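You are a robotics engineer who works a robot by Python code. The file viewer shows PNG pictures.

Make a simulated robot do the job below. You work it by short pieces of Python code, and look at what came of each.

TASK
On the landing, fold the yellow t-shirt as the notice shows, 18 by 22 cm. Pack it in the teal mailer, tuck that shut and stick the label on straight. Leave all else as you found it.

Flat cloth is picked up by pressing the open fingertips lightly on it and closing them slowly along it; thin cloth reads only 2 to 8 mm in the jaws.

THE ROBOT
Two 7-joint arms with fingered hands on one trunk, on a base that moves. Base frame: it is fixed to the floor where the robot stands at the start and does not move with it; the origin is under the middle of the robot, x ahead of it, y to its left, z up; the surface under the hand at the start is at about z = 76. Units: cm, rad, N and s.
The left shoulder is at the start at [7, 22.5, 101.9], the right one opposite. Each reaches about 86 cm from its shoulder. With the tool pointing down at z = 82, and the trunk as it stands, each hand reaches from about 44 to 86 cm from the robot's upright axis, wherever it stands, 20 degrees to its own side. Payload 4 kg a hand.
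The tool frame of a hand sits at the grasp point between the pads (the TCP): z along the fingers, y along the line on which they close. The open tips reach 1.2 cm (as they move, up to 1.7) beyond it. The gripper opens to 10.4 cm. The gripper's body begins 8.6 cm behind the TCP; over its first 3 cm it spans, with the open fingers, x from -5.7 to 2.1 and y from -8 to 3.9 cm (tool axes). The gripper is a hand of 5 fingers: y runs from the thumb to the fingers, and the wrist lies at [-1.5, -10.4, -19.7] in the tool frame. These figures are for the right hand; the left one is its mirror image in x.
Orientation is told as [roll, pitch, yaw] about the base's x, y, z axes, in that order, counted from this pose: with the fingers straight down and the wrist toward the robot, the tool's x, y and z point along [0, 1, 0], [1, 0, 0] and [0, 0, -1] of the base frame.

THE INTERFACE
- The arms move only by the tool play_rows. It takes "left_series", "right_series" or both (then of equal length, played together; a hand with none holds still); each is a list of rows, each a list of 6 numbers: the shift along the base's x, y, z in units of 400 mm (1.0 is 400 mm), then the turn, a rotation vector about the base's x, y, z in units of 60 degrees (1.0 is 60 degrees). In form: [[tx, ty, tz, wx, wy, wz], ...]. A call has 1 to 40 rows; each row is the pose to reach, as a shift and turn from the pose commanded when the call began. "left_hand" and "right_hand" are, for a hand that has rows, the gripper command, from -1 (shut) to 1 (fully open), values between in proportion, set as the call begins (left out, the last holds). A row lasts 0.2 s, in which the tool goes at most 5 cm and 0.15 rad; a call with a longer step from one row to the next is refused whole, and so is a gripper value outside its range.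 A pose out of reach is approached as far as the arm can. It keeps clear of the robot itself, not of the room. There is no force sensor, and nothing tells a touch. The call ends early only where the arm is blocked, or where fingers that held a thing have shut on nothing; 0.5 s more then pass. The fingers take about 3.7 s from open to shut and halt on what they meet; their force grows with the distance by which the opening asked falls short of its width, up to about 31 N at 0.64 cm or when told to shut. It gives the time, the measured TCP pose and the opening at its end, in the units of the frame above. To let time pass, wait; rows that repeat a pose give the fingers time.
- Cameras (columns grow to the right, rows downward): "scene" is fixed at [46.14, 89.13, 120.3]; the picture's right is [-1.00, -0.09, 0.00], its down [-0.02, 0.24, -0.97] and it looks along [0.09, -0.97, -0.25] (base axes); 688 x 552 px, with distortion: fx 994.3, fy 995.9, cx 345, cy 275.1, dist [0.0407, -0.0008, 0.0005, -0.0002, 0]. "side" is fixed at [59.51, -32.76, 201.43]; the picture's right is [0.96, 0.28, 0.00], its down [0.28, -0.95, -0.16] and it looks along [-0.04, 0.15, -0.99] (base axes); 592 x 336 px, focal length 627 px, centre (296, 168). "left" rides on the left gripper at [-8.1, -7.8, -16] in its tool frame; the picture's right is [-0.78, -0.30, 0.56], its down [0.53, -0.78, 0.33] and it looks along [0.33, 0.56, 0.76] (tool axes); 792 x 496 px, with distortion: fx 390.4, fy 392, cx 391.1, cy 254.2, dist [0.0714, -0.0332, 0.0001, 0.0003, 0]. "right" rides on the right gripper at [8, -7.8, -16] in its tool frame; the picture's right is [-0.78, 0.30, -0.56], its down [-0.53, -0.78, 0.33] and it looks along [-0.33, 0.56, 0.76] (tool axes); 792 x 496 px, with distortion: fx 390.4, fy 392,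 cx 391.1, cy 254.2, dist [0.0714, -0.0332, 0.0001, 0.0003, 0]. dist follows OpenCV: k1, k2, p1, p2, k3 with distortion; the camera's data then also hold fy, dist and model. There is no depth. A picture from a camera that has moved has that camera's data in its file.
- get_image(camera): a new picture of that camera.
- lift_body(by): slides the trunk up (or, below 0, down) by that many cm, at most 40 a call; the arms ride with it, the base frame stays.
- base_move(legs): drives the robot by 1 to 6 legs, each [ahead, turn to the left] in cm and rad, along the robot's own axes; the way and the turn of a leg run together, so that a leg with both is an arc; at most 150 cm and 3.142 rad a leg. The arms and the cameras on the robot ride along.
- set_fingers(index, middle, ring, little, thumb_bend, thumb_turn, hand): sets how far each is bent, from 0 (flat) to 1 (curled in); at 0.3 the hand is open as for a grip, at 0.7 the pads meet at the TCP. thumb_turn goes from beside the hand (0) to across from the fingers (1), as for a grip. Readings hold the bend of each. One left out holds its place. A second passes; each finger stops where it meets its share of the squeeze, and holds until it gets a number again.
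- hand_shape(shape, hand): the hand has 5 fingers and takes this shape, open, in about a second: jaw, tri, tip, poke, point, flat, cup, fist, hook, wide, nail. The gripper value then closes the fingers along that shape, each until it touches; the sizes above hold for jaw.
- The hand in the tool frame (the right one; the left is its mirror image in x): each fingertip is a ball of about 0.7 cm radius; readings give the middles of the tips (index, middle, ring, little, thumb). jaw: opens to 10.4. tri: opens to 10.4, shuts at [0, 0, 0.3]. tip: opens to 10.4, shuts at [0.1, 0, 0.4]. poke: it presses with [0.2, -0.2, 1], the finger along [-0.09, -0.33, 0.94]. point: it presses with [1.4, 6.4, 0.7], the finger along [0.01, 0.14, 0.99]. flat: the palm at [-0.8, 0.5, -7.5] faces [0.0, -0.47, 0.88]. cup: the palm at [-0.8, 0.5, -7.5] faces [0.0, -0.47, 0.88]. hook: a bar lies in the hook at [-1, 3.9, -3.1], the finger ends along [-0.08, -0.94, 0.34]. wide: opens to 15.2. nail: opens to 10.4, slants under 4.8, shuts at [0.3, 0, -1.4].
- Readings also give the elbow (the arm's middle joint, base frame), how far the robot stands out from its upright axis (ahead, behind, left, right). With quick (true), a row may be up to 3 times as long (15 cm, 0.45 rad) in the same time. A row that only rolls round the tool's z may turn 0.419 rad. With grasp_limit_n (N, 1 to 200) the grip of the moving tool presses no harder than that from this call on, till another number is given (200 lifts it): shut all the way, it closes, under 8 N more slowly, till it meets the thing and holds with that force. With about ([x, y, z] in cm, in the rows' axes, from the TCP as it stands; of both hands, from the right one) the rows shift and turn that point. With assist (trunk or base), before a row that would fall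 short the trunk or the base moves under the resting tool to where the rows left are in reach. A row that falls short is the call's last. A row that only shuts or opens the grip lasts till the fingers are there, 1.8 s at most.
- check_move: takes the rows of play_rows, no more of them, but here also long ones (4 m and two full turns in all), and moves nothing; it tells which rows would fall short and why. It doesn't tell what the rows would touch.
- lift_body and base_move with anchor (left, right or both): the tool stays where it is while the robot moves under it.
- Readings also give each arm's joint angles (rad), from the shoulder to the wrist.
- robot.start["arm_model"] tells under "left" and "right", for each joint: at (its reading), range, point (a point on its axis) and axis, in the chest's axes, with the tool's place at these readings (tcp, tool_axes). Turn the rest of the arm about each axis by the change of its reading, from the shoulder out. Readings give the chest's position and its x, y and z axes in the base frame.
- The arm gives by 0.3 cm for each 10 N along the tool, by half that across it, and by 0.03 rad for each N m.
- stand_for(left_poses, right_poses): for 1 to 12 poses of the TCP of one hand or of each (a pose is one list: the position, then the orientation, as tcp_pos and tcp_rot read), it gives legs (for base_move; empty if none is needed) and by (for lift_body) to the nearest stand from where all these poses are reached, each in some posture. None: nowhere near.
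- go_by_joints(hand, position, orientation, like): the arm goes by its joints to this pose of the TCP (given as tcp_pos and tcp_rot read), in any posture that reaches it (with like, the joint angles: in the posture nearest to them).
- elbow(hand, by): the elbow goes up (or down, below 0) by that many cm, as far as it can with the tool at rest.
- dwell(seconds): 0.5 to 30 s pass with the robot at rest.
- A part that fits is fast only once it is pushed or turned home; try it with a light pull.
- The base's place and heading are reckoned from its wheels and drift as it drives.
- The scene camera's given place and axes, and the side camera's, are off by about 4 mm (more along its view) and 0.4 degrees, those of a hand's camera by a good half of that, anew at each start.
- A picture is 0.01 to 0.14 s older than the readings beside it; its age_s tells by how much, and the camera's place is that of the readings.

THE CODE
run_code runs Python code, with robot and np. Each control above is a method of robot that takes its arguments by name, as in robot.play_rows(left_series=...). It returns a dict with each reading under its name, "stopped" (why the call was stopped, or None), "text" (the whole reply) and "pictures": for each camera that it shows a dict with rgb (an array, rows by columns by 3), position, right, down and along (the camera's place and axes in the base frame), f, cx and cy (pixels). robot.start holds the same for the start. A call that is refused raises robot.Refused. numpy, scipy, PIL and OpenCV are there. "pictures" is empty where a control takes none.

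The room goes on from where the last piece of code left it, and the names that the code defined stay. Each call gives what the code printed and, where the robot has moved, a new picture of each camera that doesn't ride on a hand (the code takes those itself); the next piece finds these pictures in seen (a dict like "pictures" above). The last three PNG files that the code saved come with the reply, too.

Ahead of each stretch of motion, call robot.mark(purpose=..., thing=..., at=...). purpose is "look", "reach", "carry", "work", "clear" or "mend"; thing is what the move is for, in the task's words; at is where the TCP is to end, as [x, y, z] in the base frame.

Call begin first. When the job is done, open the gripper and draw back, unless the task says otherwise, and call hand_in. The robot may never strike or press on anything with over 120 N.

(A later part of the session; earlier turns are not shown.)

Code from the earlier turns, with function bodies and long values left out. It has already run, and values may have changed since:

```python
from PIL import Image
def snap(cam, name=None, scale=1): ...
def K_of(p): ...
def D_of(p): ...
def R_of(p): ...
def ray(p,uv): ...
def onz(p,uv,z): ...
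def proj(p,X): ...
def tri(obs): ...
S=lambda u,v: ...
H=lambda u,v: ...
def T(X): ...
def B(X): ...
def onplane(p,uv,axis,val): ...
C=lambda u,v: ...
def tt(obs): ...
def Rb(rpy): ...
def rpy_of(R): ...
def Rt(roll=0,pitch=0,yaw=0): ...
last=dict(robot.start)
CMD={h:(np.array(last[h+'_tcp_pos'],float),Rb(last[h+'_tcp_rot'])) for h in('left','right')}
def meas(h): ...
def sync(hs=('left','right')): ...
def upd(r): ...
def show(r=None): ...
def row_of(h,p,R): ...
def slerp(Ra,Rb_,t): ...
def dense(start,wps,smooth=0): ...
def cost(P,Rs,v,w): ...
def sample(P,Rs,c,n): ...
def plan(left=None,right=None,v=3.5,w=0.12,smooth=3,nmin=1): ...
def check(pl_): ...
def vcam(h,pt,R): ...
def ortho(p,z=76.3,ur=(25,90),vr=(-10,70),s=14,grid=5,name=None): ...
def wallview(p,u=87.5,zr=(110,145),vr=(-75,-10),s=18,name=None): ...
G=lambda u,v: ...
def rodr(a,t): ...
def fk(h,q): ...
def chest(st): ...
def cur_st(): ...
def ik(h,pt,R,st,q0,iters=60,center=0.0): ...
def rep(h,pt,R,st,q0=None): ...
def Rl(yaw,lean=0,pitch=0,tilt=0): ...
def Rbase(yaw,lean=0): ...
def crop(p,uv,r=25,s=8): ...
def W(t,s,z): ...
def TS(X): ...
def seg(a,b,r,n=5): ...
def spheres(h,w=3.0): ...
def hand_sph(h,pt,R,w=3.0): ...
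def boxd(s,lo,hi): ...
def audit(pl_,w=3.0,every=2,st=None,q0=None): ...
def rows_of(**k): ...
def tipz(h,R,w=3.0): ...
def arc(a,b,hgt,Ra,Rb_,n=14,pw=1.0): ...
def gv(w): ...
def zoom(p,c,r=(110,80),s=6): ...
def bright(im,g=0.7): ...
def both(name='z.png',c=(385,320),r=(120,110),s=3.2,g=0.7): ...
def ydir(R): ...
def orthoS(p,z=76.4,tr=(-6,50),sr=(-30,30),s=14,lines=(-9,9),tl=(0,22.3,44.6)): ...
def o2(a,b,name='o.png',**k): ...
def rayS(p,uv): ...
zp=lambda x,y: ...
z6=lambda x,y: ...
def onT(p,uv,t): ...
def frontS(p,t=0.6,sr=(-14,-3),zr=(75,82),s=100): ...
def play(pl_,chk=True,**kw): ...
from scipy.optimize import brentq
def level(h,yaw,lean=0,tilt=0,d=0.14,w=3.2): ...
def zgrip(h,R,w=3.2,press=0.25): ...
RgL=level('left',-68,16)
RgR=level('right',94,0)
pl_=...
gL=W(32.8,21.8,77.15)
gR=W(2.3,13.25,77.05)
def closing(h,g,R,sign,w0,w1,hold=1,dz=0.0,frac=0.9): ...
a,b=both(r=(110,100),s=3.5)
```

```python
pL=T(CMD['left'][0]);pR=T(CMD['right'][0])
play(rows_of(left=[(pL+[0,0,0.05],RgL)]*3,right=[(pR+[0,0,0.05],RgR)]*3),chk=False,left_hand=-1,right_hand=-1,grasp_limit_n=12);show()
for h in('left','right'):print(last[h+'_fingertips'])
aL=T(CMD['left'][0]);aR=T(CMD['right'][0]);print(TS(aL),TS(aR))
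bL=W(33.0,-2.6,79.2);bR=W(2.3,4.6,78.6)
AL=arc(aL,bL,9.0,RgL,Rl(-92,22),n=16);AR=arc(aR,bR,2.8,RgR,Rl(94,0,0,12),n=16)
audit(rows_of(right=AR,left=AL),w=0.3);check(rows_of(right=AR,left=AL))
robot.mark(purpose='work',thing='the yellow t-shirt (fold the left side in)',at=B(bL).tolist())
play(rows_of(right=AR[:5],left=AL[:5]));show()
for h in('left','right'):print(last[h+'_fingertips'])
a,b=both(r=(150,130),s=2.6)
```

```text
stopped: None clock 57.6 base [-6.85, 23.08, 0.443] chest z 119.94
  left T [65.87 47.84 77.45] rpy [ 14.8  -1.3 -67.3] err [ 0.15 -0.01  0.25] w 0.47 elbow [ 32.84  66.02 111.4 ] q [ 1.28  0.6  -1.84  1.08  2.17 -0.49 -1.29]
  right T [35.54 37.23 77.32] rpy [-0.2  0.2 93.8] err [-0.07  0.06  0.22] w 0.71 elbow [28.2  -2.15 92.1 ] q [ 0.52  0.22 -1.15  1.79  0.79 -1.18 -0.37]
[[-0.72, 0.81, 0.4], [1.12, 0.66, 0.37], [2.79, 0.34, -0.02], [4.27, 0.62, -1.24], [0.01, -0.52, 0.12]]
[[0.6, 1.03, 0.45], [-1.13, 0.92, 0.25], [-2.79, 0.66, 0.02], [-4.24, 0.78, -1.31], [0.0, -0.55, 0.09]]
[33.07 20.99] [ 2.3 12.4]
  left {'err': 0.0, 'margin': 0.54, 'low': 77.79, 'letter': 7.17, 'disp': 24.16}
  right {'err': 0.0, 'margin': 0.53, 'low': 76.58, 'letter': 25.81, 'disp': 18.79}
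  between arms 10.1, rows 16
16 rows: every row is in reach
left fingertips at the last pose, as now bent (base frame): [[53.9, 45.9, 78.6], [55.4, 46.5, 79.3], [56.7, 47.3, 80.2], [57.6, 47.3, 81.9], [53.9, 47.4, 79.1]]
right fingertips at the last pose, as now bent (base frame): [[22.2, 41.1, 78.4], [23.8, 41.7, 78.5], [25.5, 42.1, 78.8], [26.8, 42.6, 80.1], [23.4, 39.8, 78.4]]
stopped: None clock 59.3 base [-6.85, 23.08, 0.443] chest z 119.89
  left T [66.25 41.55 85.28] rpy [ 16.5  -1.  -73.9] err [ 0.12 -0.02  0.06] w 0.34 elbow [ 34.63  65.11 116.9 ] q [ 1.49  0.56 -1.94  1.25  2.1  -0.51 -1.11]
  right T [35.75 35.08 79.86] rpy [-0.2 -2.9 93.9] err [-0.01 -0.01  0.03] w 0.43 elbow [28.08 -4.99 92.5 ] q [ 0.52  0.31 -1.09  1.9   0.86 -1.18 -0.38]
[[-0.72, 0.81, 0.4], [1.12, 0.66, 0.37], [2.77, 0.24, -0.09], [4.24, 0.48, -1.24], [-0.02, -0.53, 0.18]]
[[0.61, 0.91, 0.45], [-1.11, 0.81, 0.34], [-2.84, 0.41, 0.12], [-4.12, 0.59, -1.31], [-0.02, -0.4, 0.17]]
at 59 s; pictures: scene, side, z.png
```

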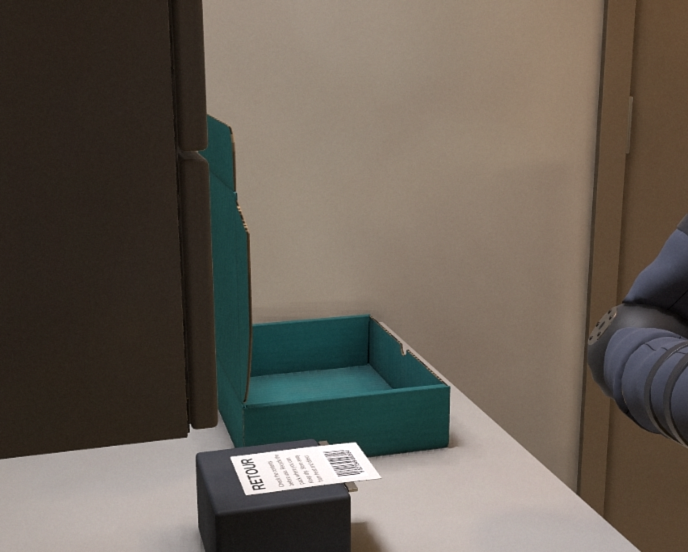

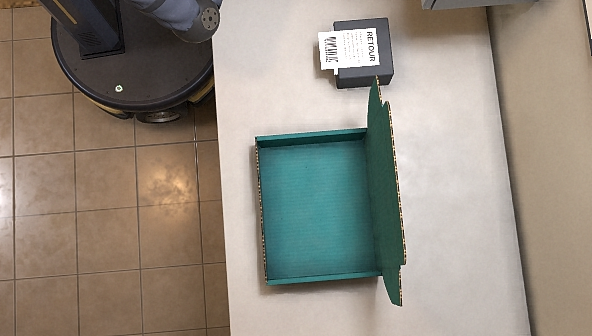

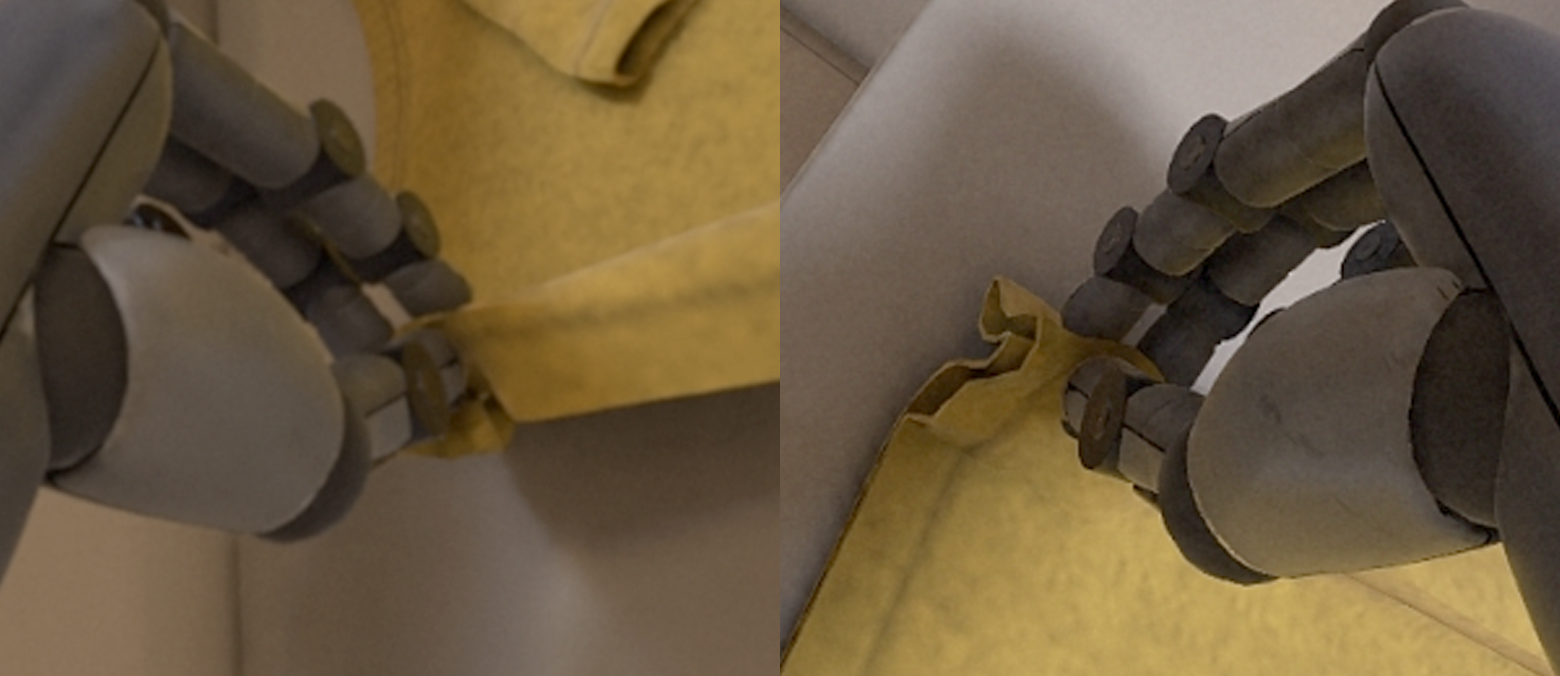

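```python
play(rows_of(right=AR[5:15],left=AL[5:15]),chk=False);show()
a=snap('left','l.png',1.5); b=snap('right','r.png',1.5);o2(a,b,sr=(-16,22),s=18,z=76.9)
```

```text
stopped: None clock 61.9 base [-6.85, 23.08, 0.443] chest z 119.84
  left T [67.28 25.12 80.86] rpy [ 21.6   0.6 -91. ] err [ 0.07 -0.05 -0.02] w 0.31 elbow [ 38.74  52.93 111.7 ] q [ 1.34  0.17 -1.85  0.94  2.08 -0.56 -1.35]
  right T [36.11 29.59 79.09] rpy [ -0.7 -11.4  93.9] err [-0.01 -0.08 -0.  ] w 0.43 elbow [ 24.68 -12.15  93.3 ] q [ 0.41  0.53 -1.    1.98  1.05 -0.98 -0.59]
at 62 s; pictures: scene, side, l.png, r.png, o.png
```

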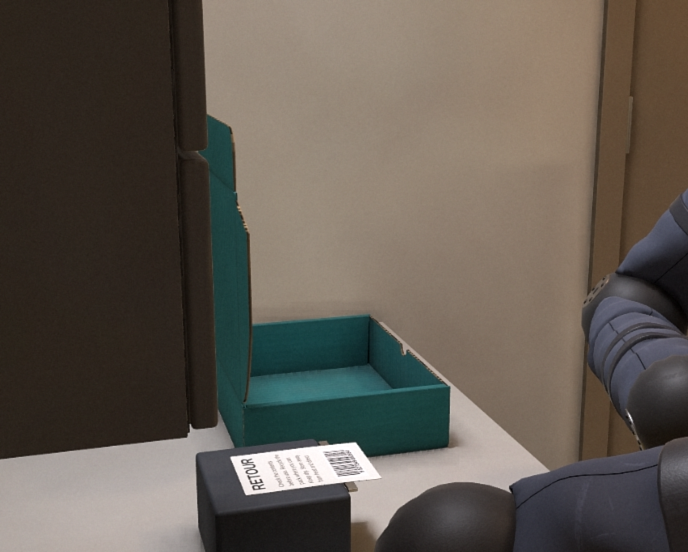

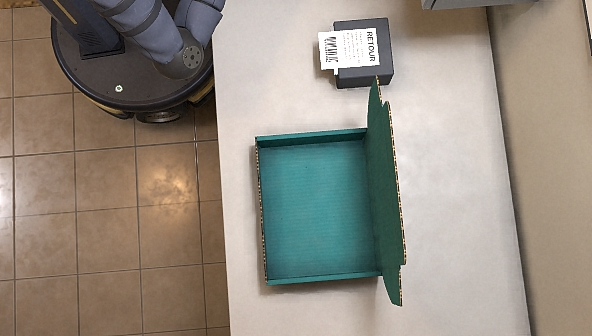

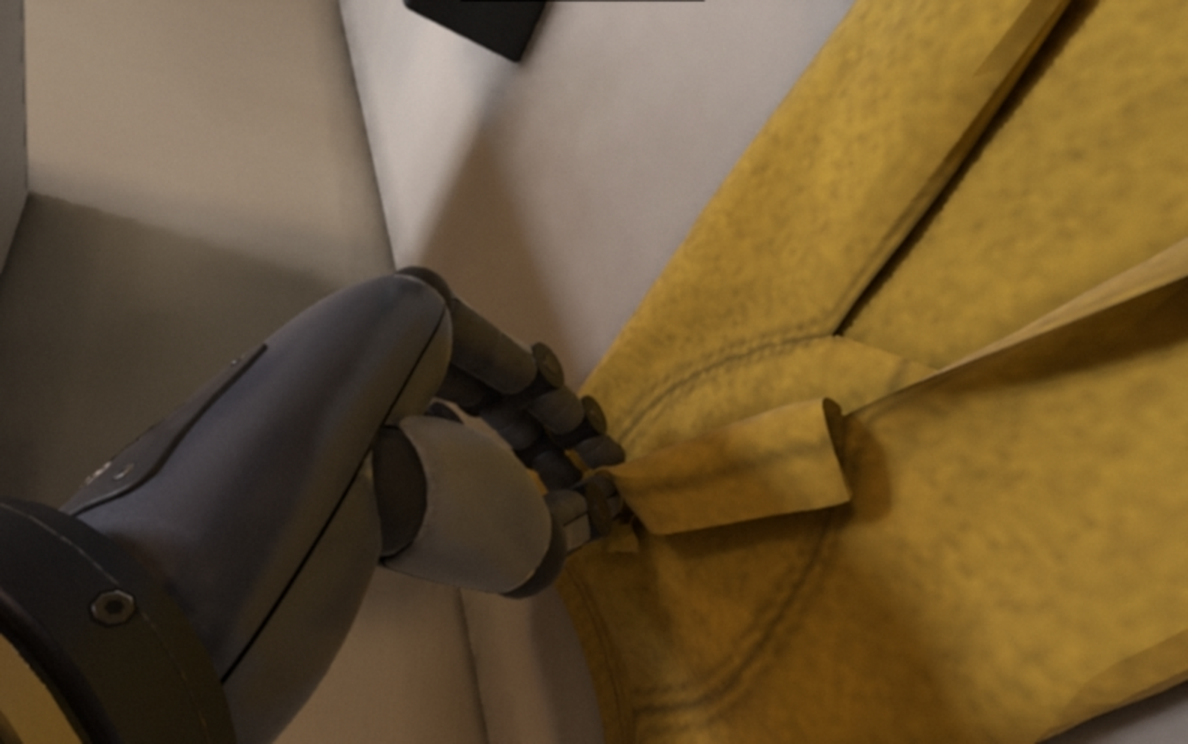

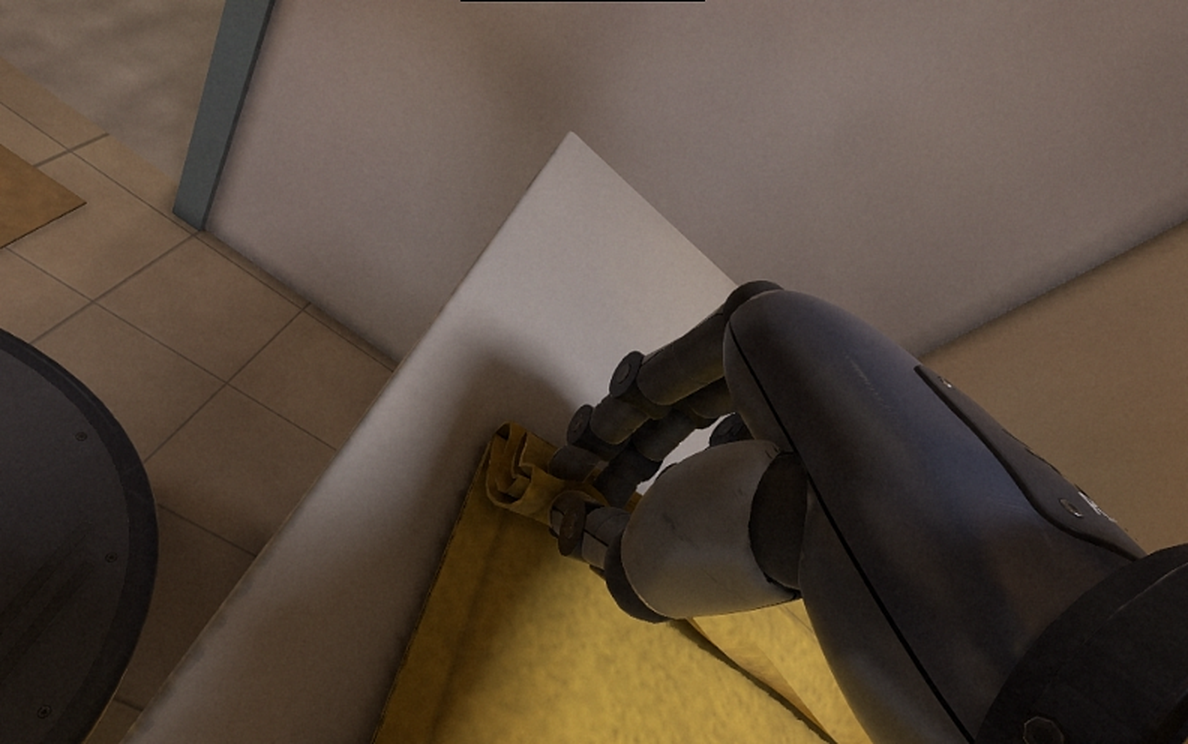

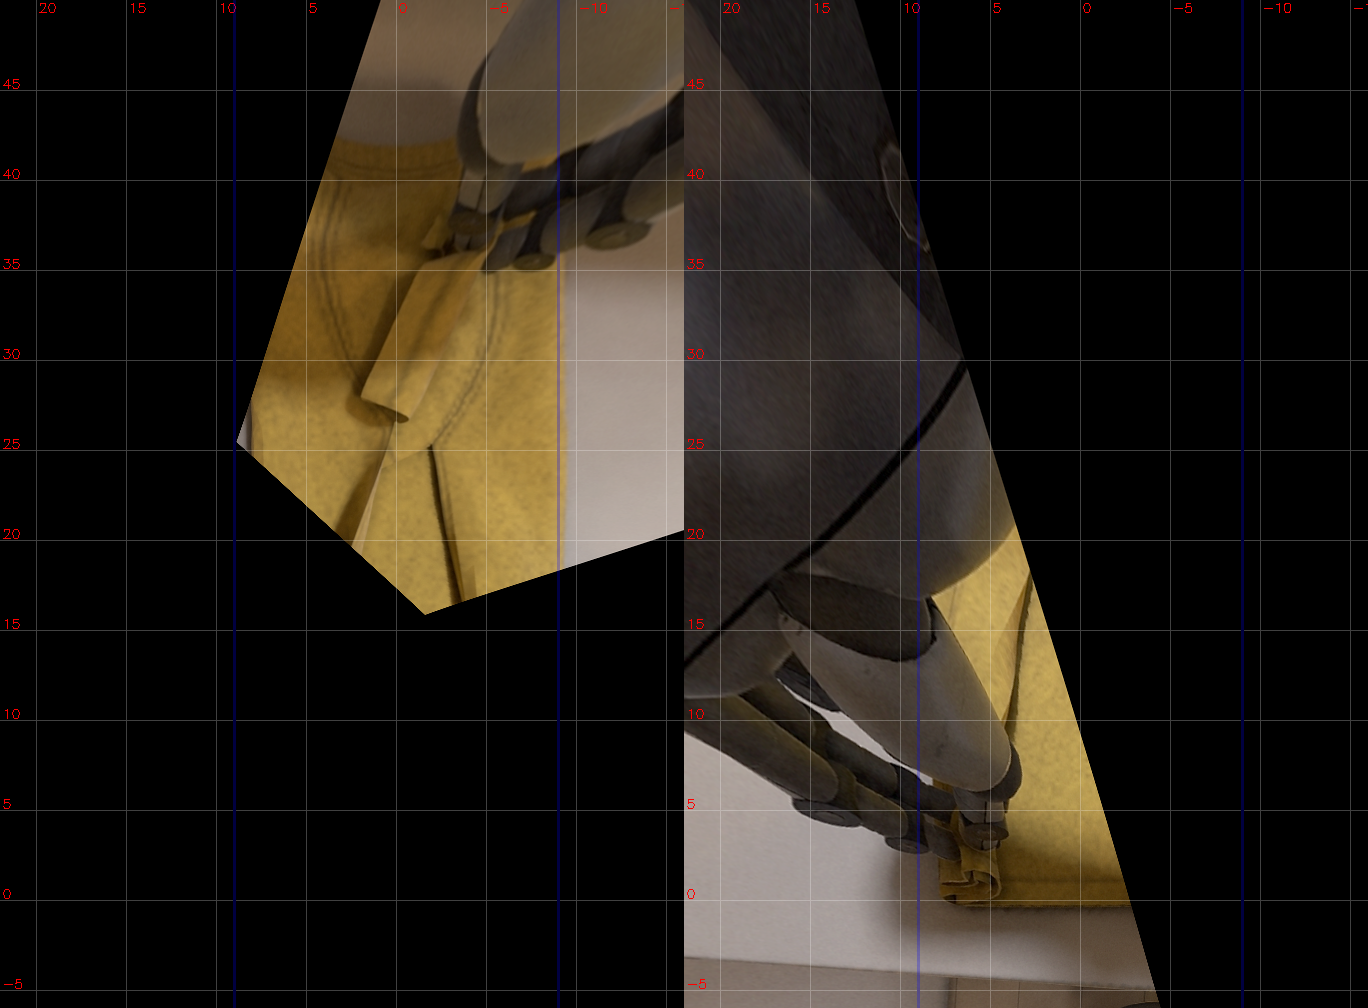

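```python
RL2=Rl(-92,22);RR2=Rl(94,0,0,12)
play(plan(left=[(W(33,-1.2,79.2),RL2)],right=[(W(2.3,5.5,78.5),RR2)],v=0.8),chk=False)
robot.mark(purpose='clear',thing='the yellow t-shirt (left side)',at=B(W(33,-2.6,79.2)).tolist())
fr=[0.2,0.4,0.6,0.8,1,1]
play(rows_of(left=[(W(33,-1.2-1.4*f,79.2),RL2) for f in fr],right=[(W(2.3,5.5-1.3*f,78.5+0.45*f),RR2) for f in fr]),chk=False,left_hand=gv(3.2),right_hand=gv(3.2));show()
a=snap('left','l.png',1.5); b=snap('right');Image.fromarray(bright(zoom(b,(380,320),(110,90),5.5),0.6)).save('z.png');o2(a,b,sr=(-16,22),s=18,z=76.9)
```

```text
stopped: None clock 65.5 base [-6.85, 23.08, 0.443] chest z 119.83
  left T [67.3  24.3  79.23] rpy [ 21.7   1.1 -91.6] err [ 0.03 -0.02  0.03] w 3.22 elbow [ 38.65  51.57 110.3 ] q [ 1.29  0.13 -1.83  0.87  2.07 -0.57 -1.38]
  right T [36.16 28.99 78.95] rpy [ -0.8 -11.9  93.9] err [-0.01 -0.01  0.  ] w 3.13 elbow [ 24.43 -12.81  93.5 ] q [ 0.4   0.55 -1.    1.98  1.07 -0.96 -0.61]
at 66 s; pictures: scene, side, l.png, z.png, o.png
```

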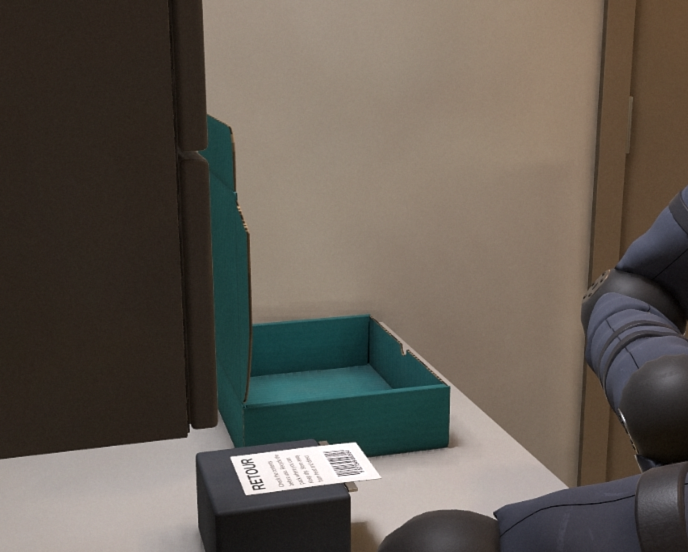

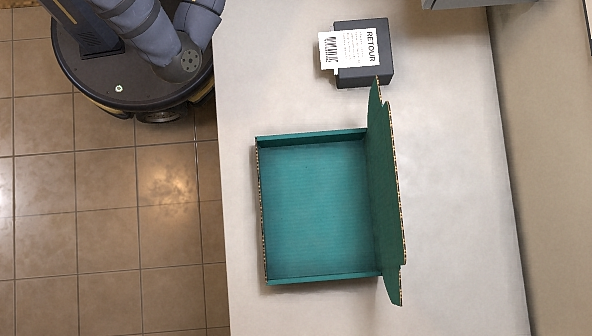

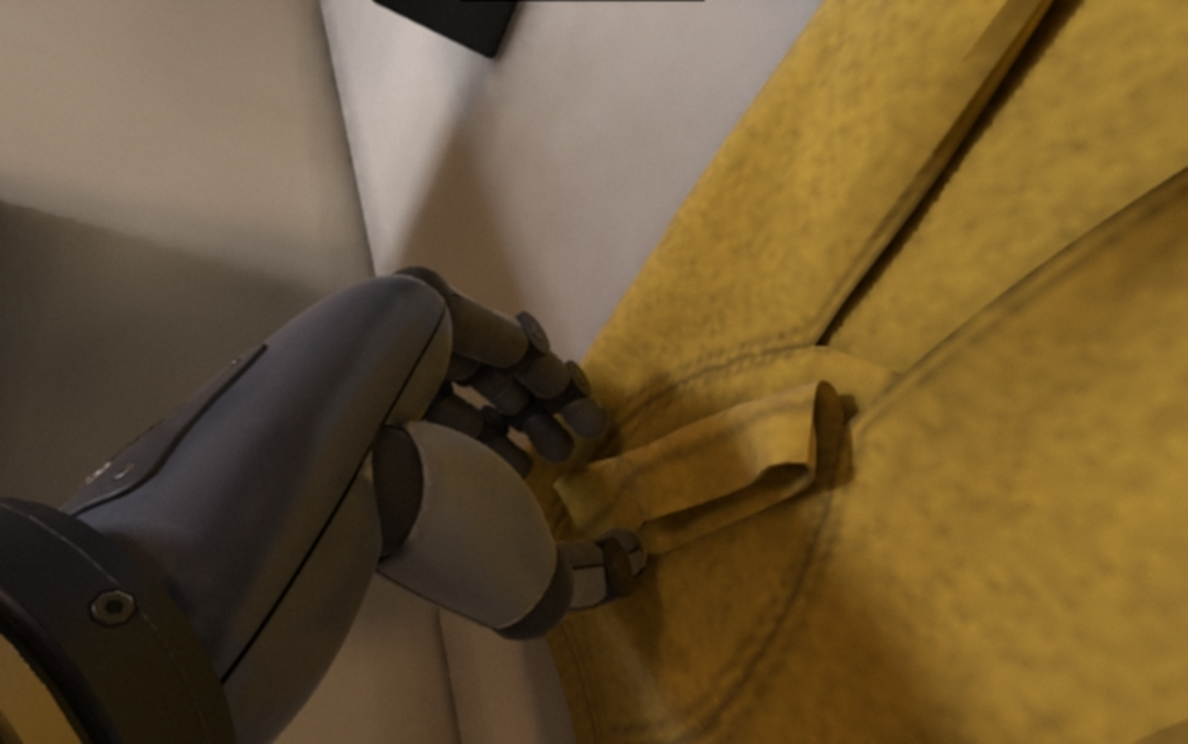

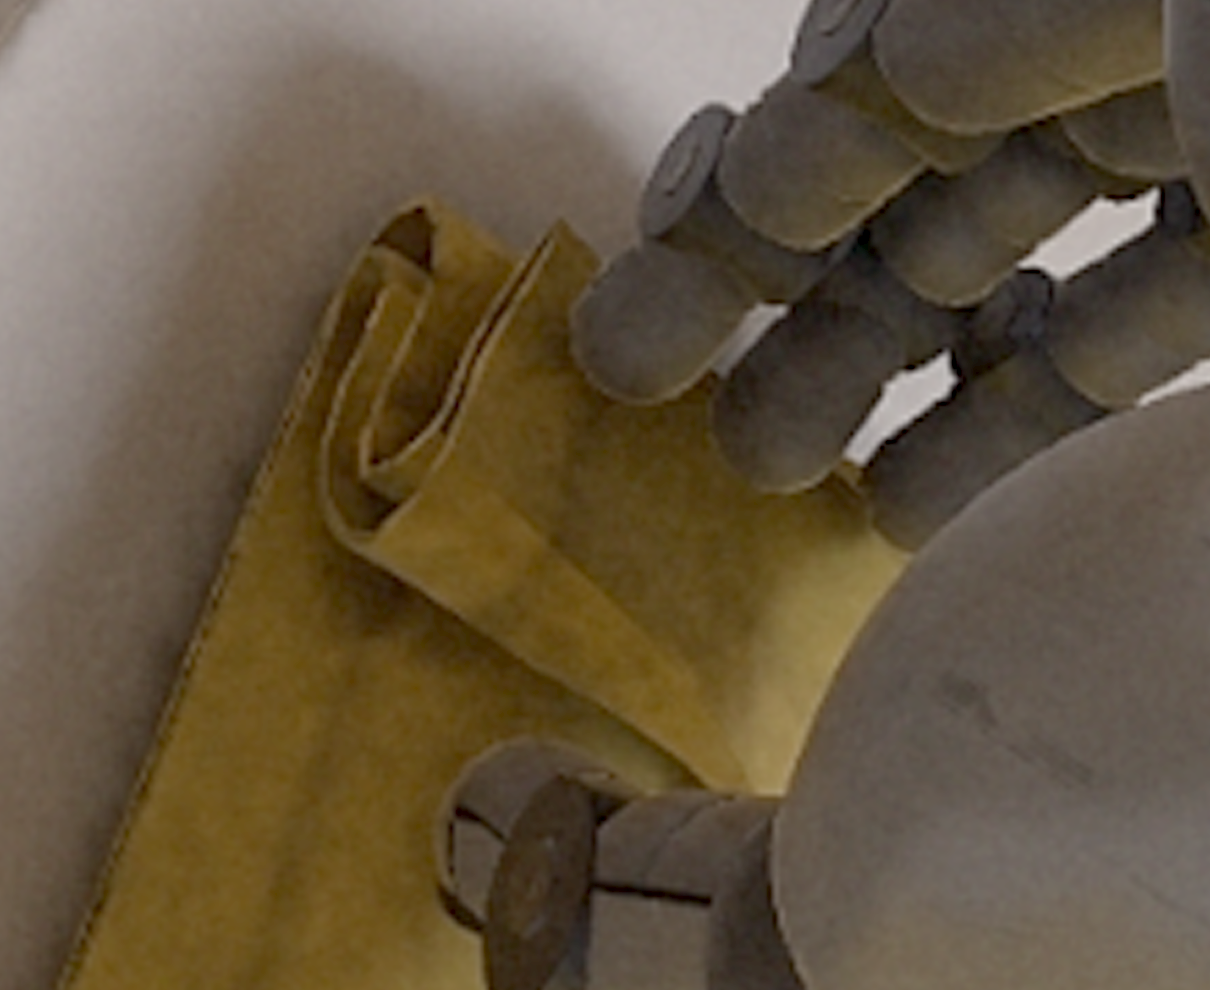

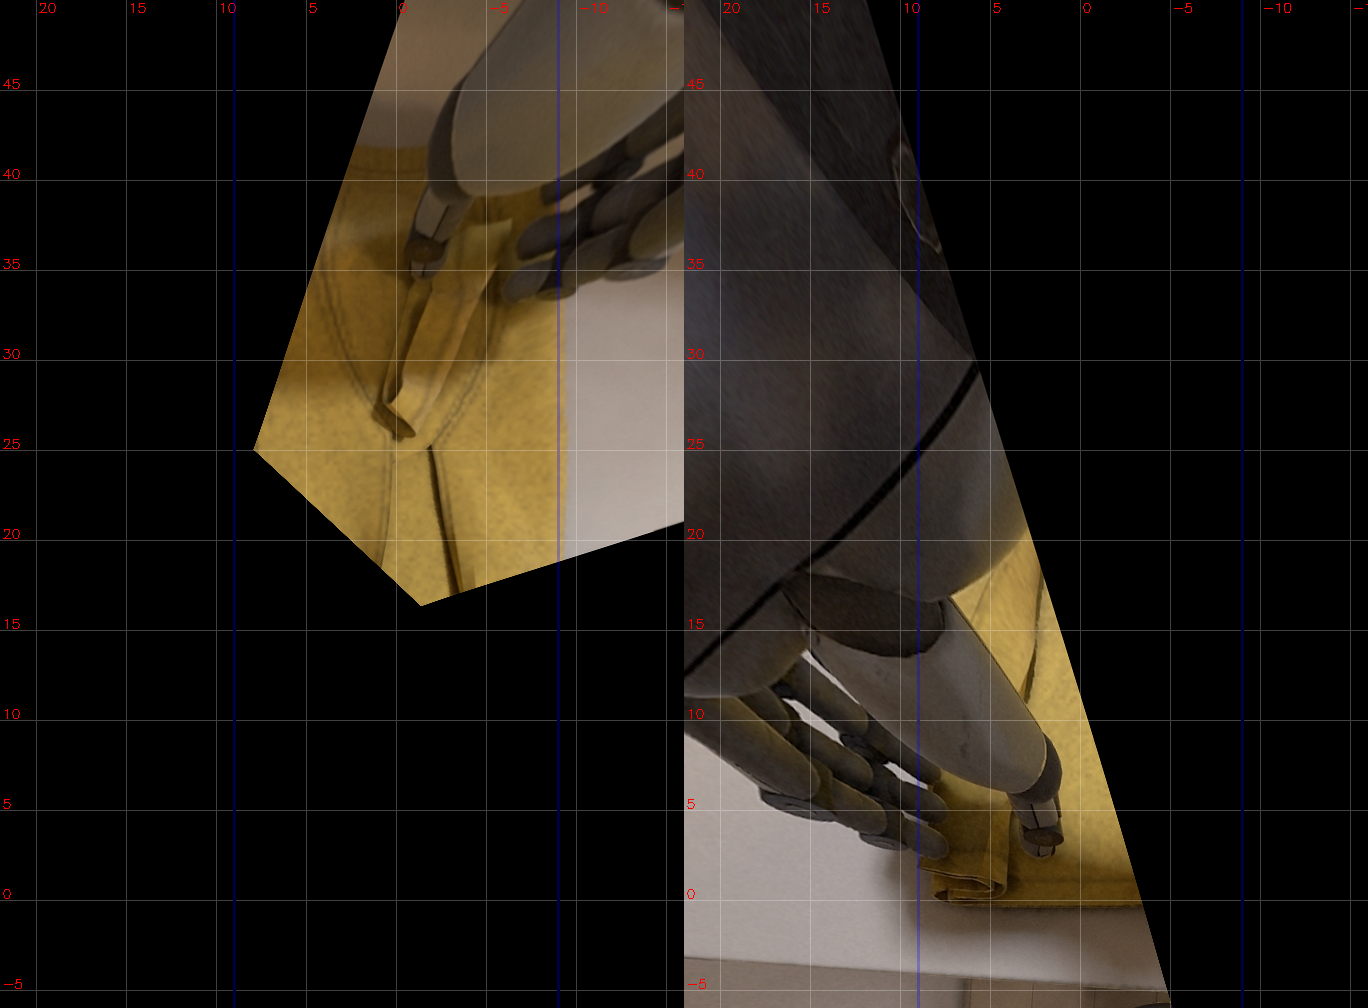

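```python
robot.mark(purpose='work',thing='the yellow t-shirt (smooth the cuff and hem corner)',at=B(W(33,-7,79.2)).tolist())
rowsL=[];rowsR=[]
for i in range(1,8):
    f=i/7
    R=Rl(-92,22,5*min(1,2*f));rowsL.append((W(32.6-0.6*f,-0.3-5.2*f,78.75)-tipz('left',R,3.2)[4],R))
    R=Rl(94,0,0,12-16*min(1,1.5*f));rowsR.append((W(1.7,6.5-5.4*f,78.95-0.75*f)-tipz('right',R,3.2)[0],R))
pl_=rows_of(left=rowsL,right=rowsR);audit(pl_)
play(pl_);show()
a,b=both(r=(150,130),s=2.6);o2(a,b,sr=(-16,22),s=18,z=76.9)
```

```text
left {'err': 0.0, 'margin': 0.46, 'low': 77.76, 'letter': 8.21, 'disp': 18.48}
  right {'err': 0.0, 'margin': 0.48, 'low': 77.47, 'letter': 25.22, 'disp': 19.31}
  between arms 9.0, rows 7
stopped: None clock 67.5 base [-6.85, 23.08, 0.443] chest z 119.93
  left T [66.26 19.07 79.2 ] rpy [ 21.8  -3.4 -93.6] err [0.05 0.01 0.01] w 3.22 elbow [ 38.46  48.86 109.  ] q [ 1.24  0.05 -1.77  0.81  2.12 -0.56 -1.46]
  right T [36.61 23.58 78.71] rpy [ 0.3  4.1 93.8] err [ 0.05 -0.04 -0.04] w 3.13 elbow [ 26.39 -13.56  95.1 ] q [ 0.48  0.58 -1.03  2.04  0.97 -1.23 -0.46]
at 67 s; pictures: scene, side, z.png, o.png
```

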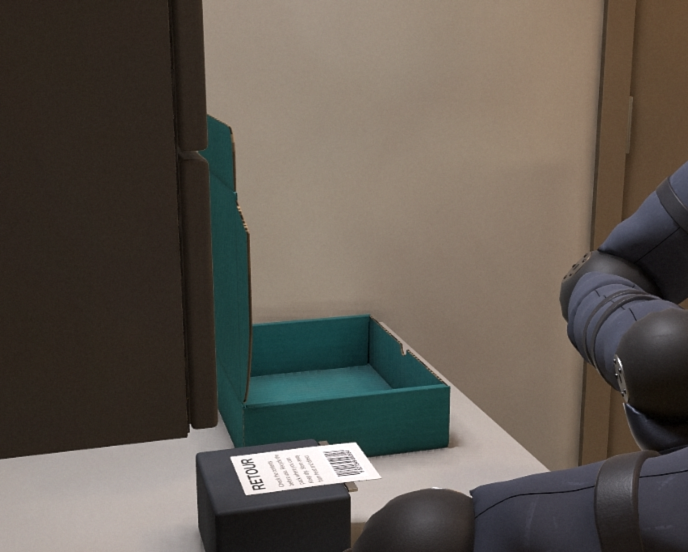

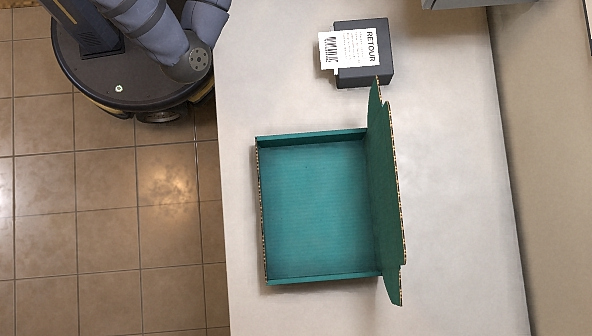

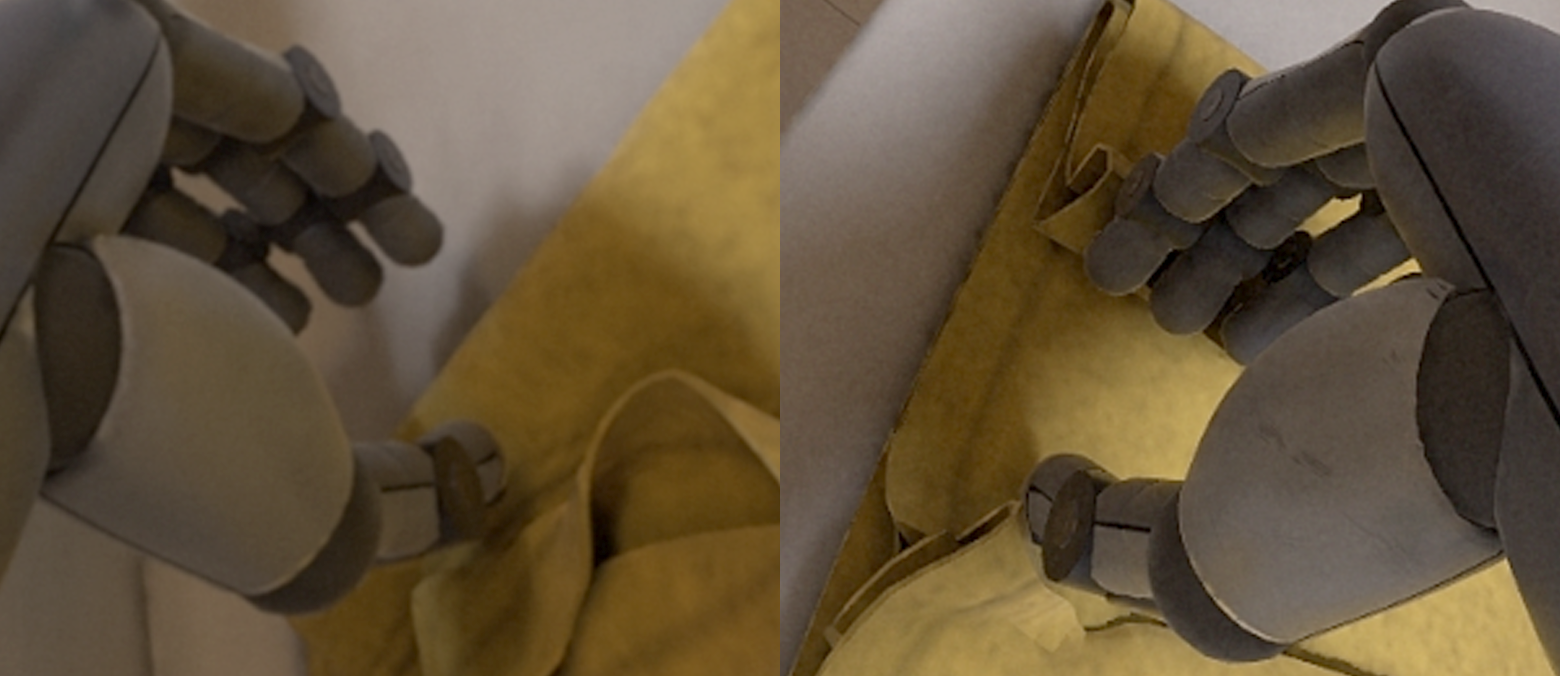

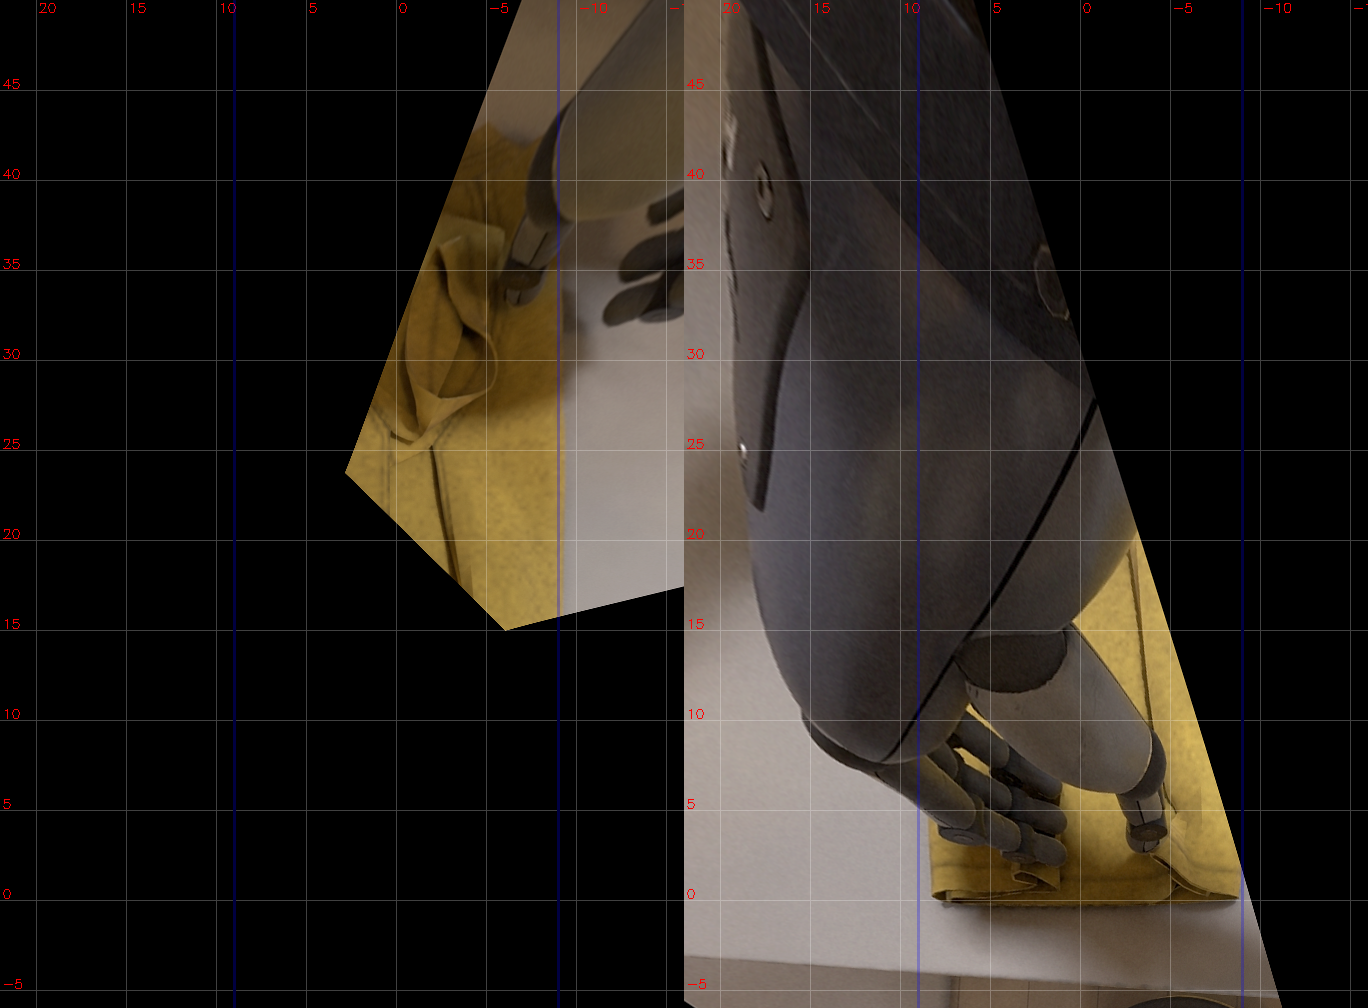

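```python
robot.mark(purpose='reach',thing='the yellow t-shirt (shoulders)',at=B(W(22,-13,92)).tolist())
pl_=plan(left=[(W(32,-7,84),Rl(-90,22)),(W(27,4,91),Rl(-70,14)),(W(23,13,94),Rl(-35,0))],right=[(W(2.6,-1.5,83),Rl(90,0)),(W(8,-11,91),Rl(60,0)),(W(19,-14,93),Rl(30,0))],smooth=3)
audit(pl_);play(pl_);show()
a=snap('left','l.png',1.5); b=snap('right','r.png',1.5);o2(a,b,sr=(-16,16),s=20,z=76.9)
a8,b8=a,b
```

```text
left {'err': 0.0, 'margin': 0.51, 'low': 81.21, 'letter': 3.64, 'disp': 19.09}
  right {'err': 0.0, 'margin': 0.23, 'low': 80.67, 'letter': 7.32, 'disp': 16.77}
  between arms 8.5, rows 11
stopped: None clock 70.3 base [-6.85, 23.08, 0.443] chest z 119.87
  left T [56.25 39.11 94.03] rpy [  0.1   0.1 -34.8] err [ 0.03 -0.09  0.03] w 3.22 elbow [ 31.8   66.09 130.8 ] q [ 2.02  0.59 -2.38  1.85  1.3  -0.41  0.77]
  right T [54.12 11.93 93.01] rpy [ 0.3 -0.1 29.9] err [ 0.04 -0.06  0.01] w 3.13 elbow [ 28.92 -17.31  99.9 ] q [ 0.62  0.71 -0.63  2.08  0.76 -1.44  0.42]
at 70 s; pictures: scene, side, l.png, r.png, o.png
```

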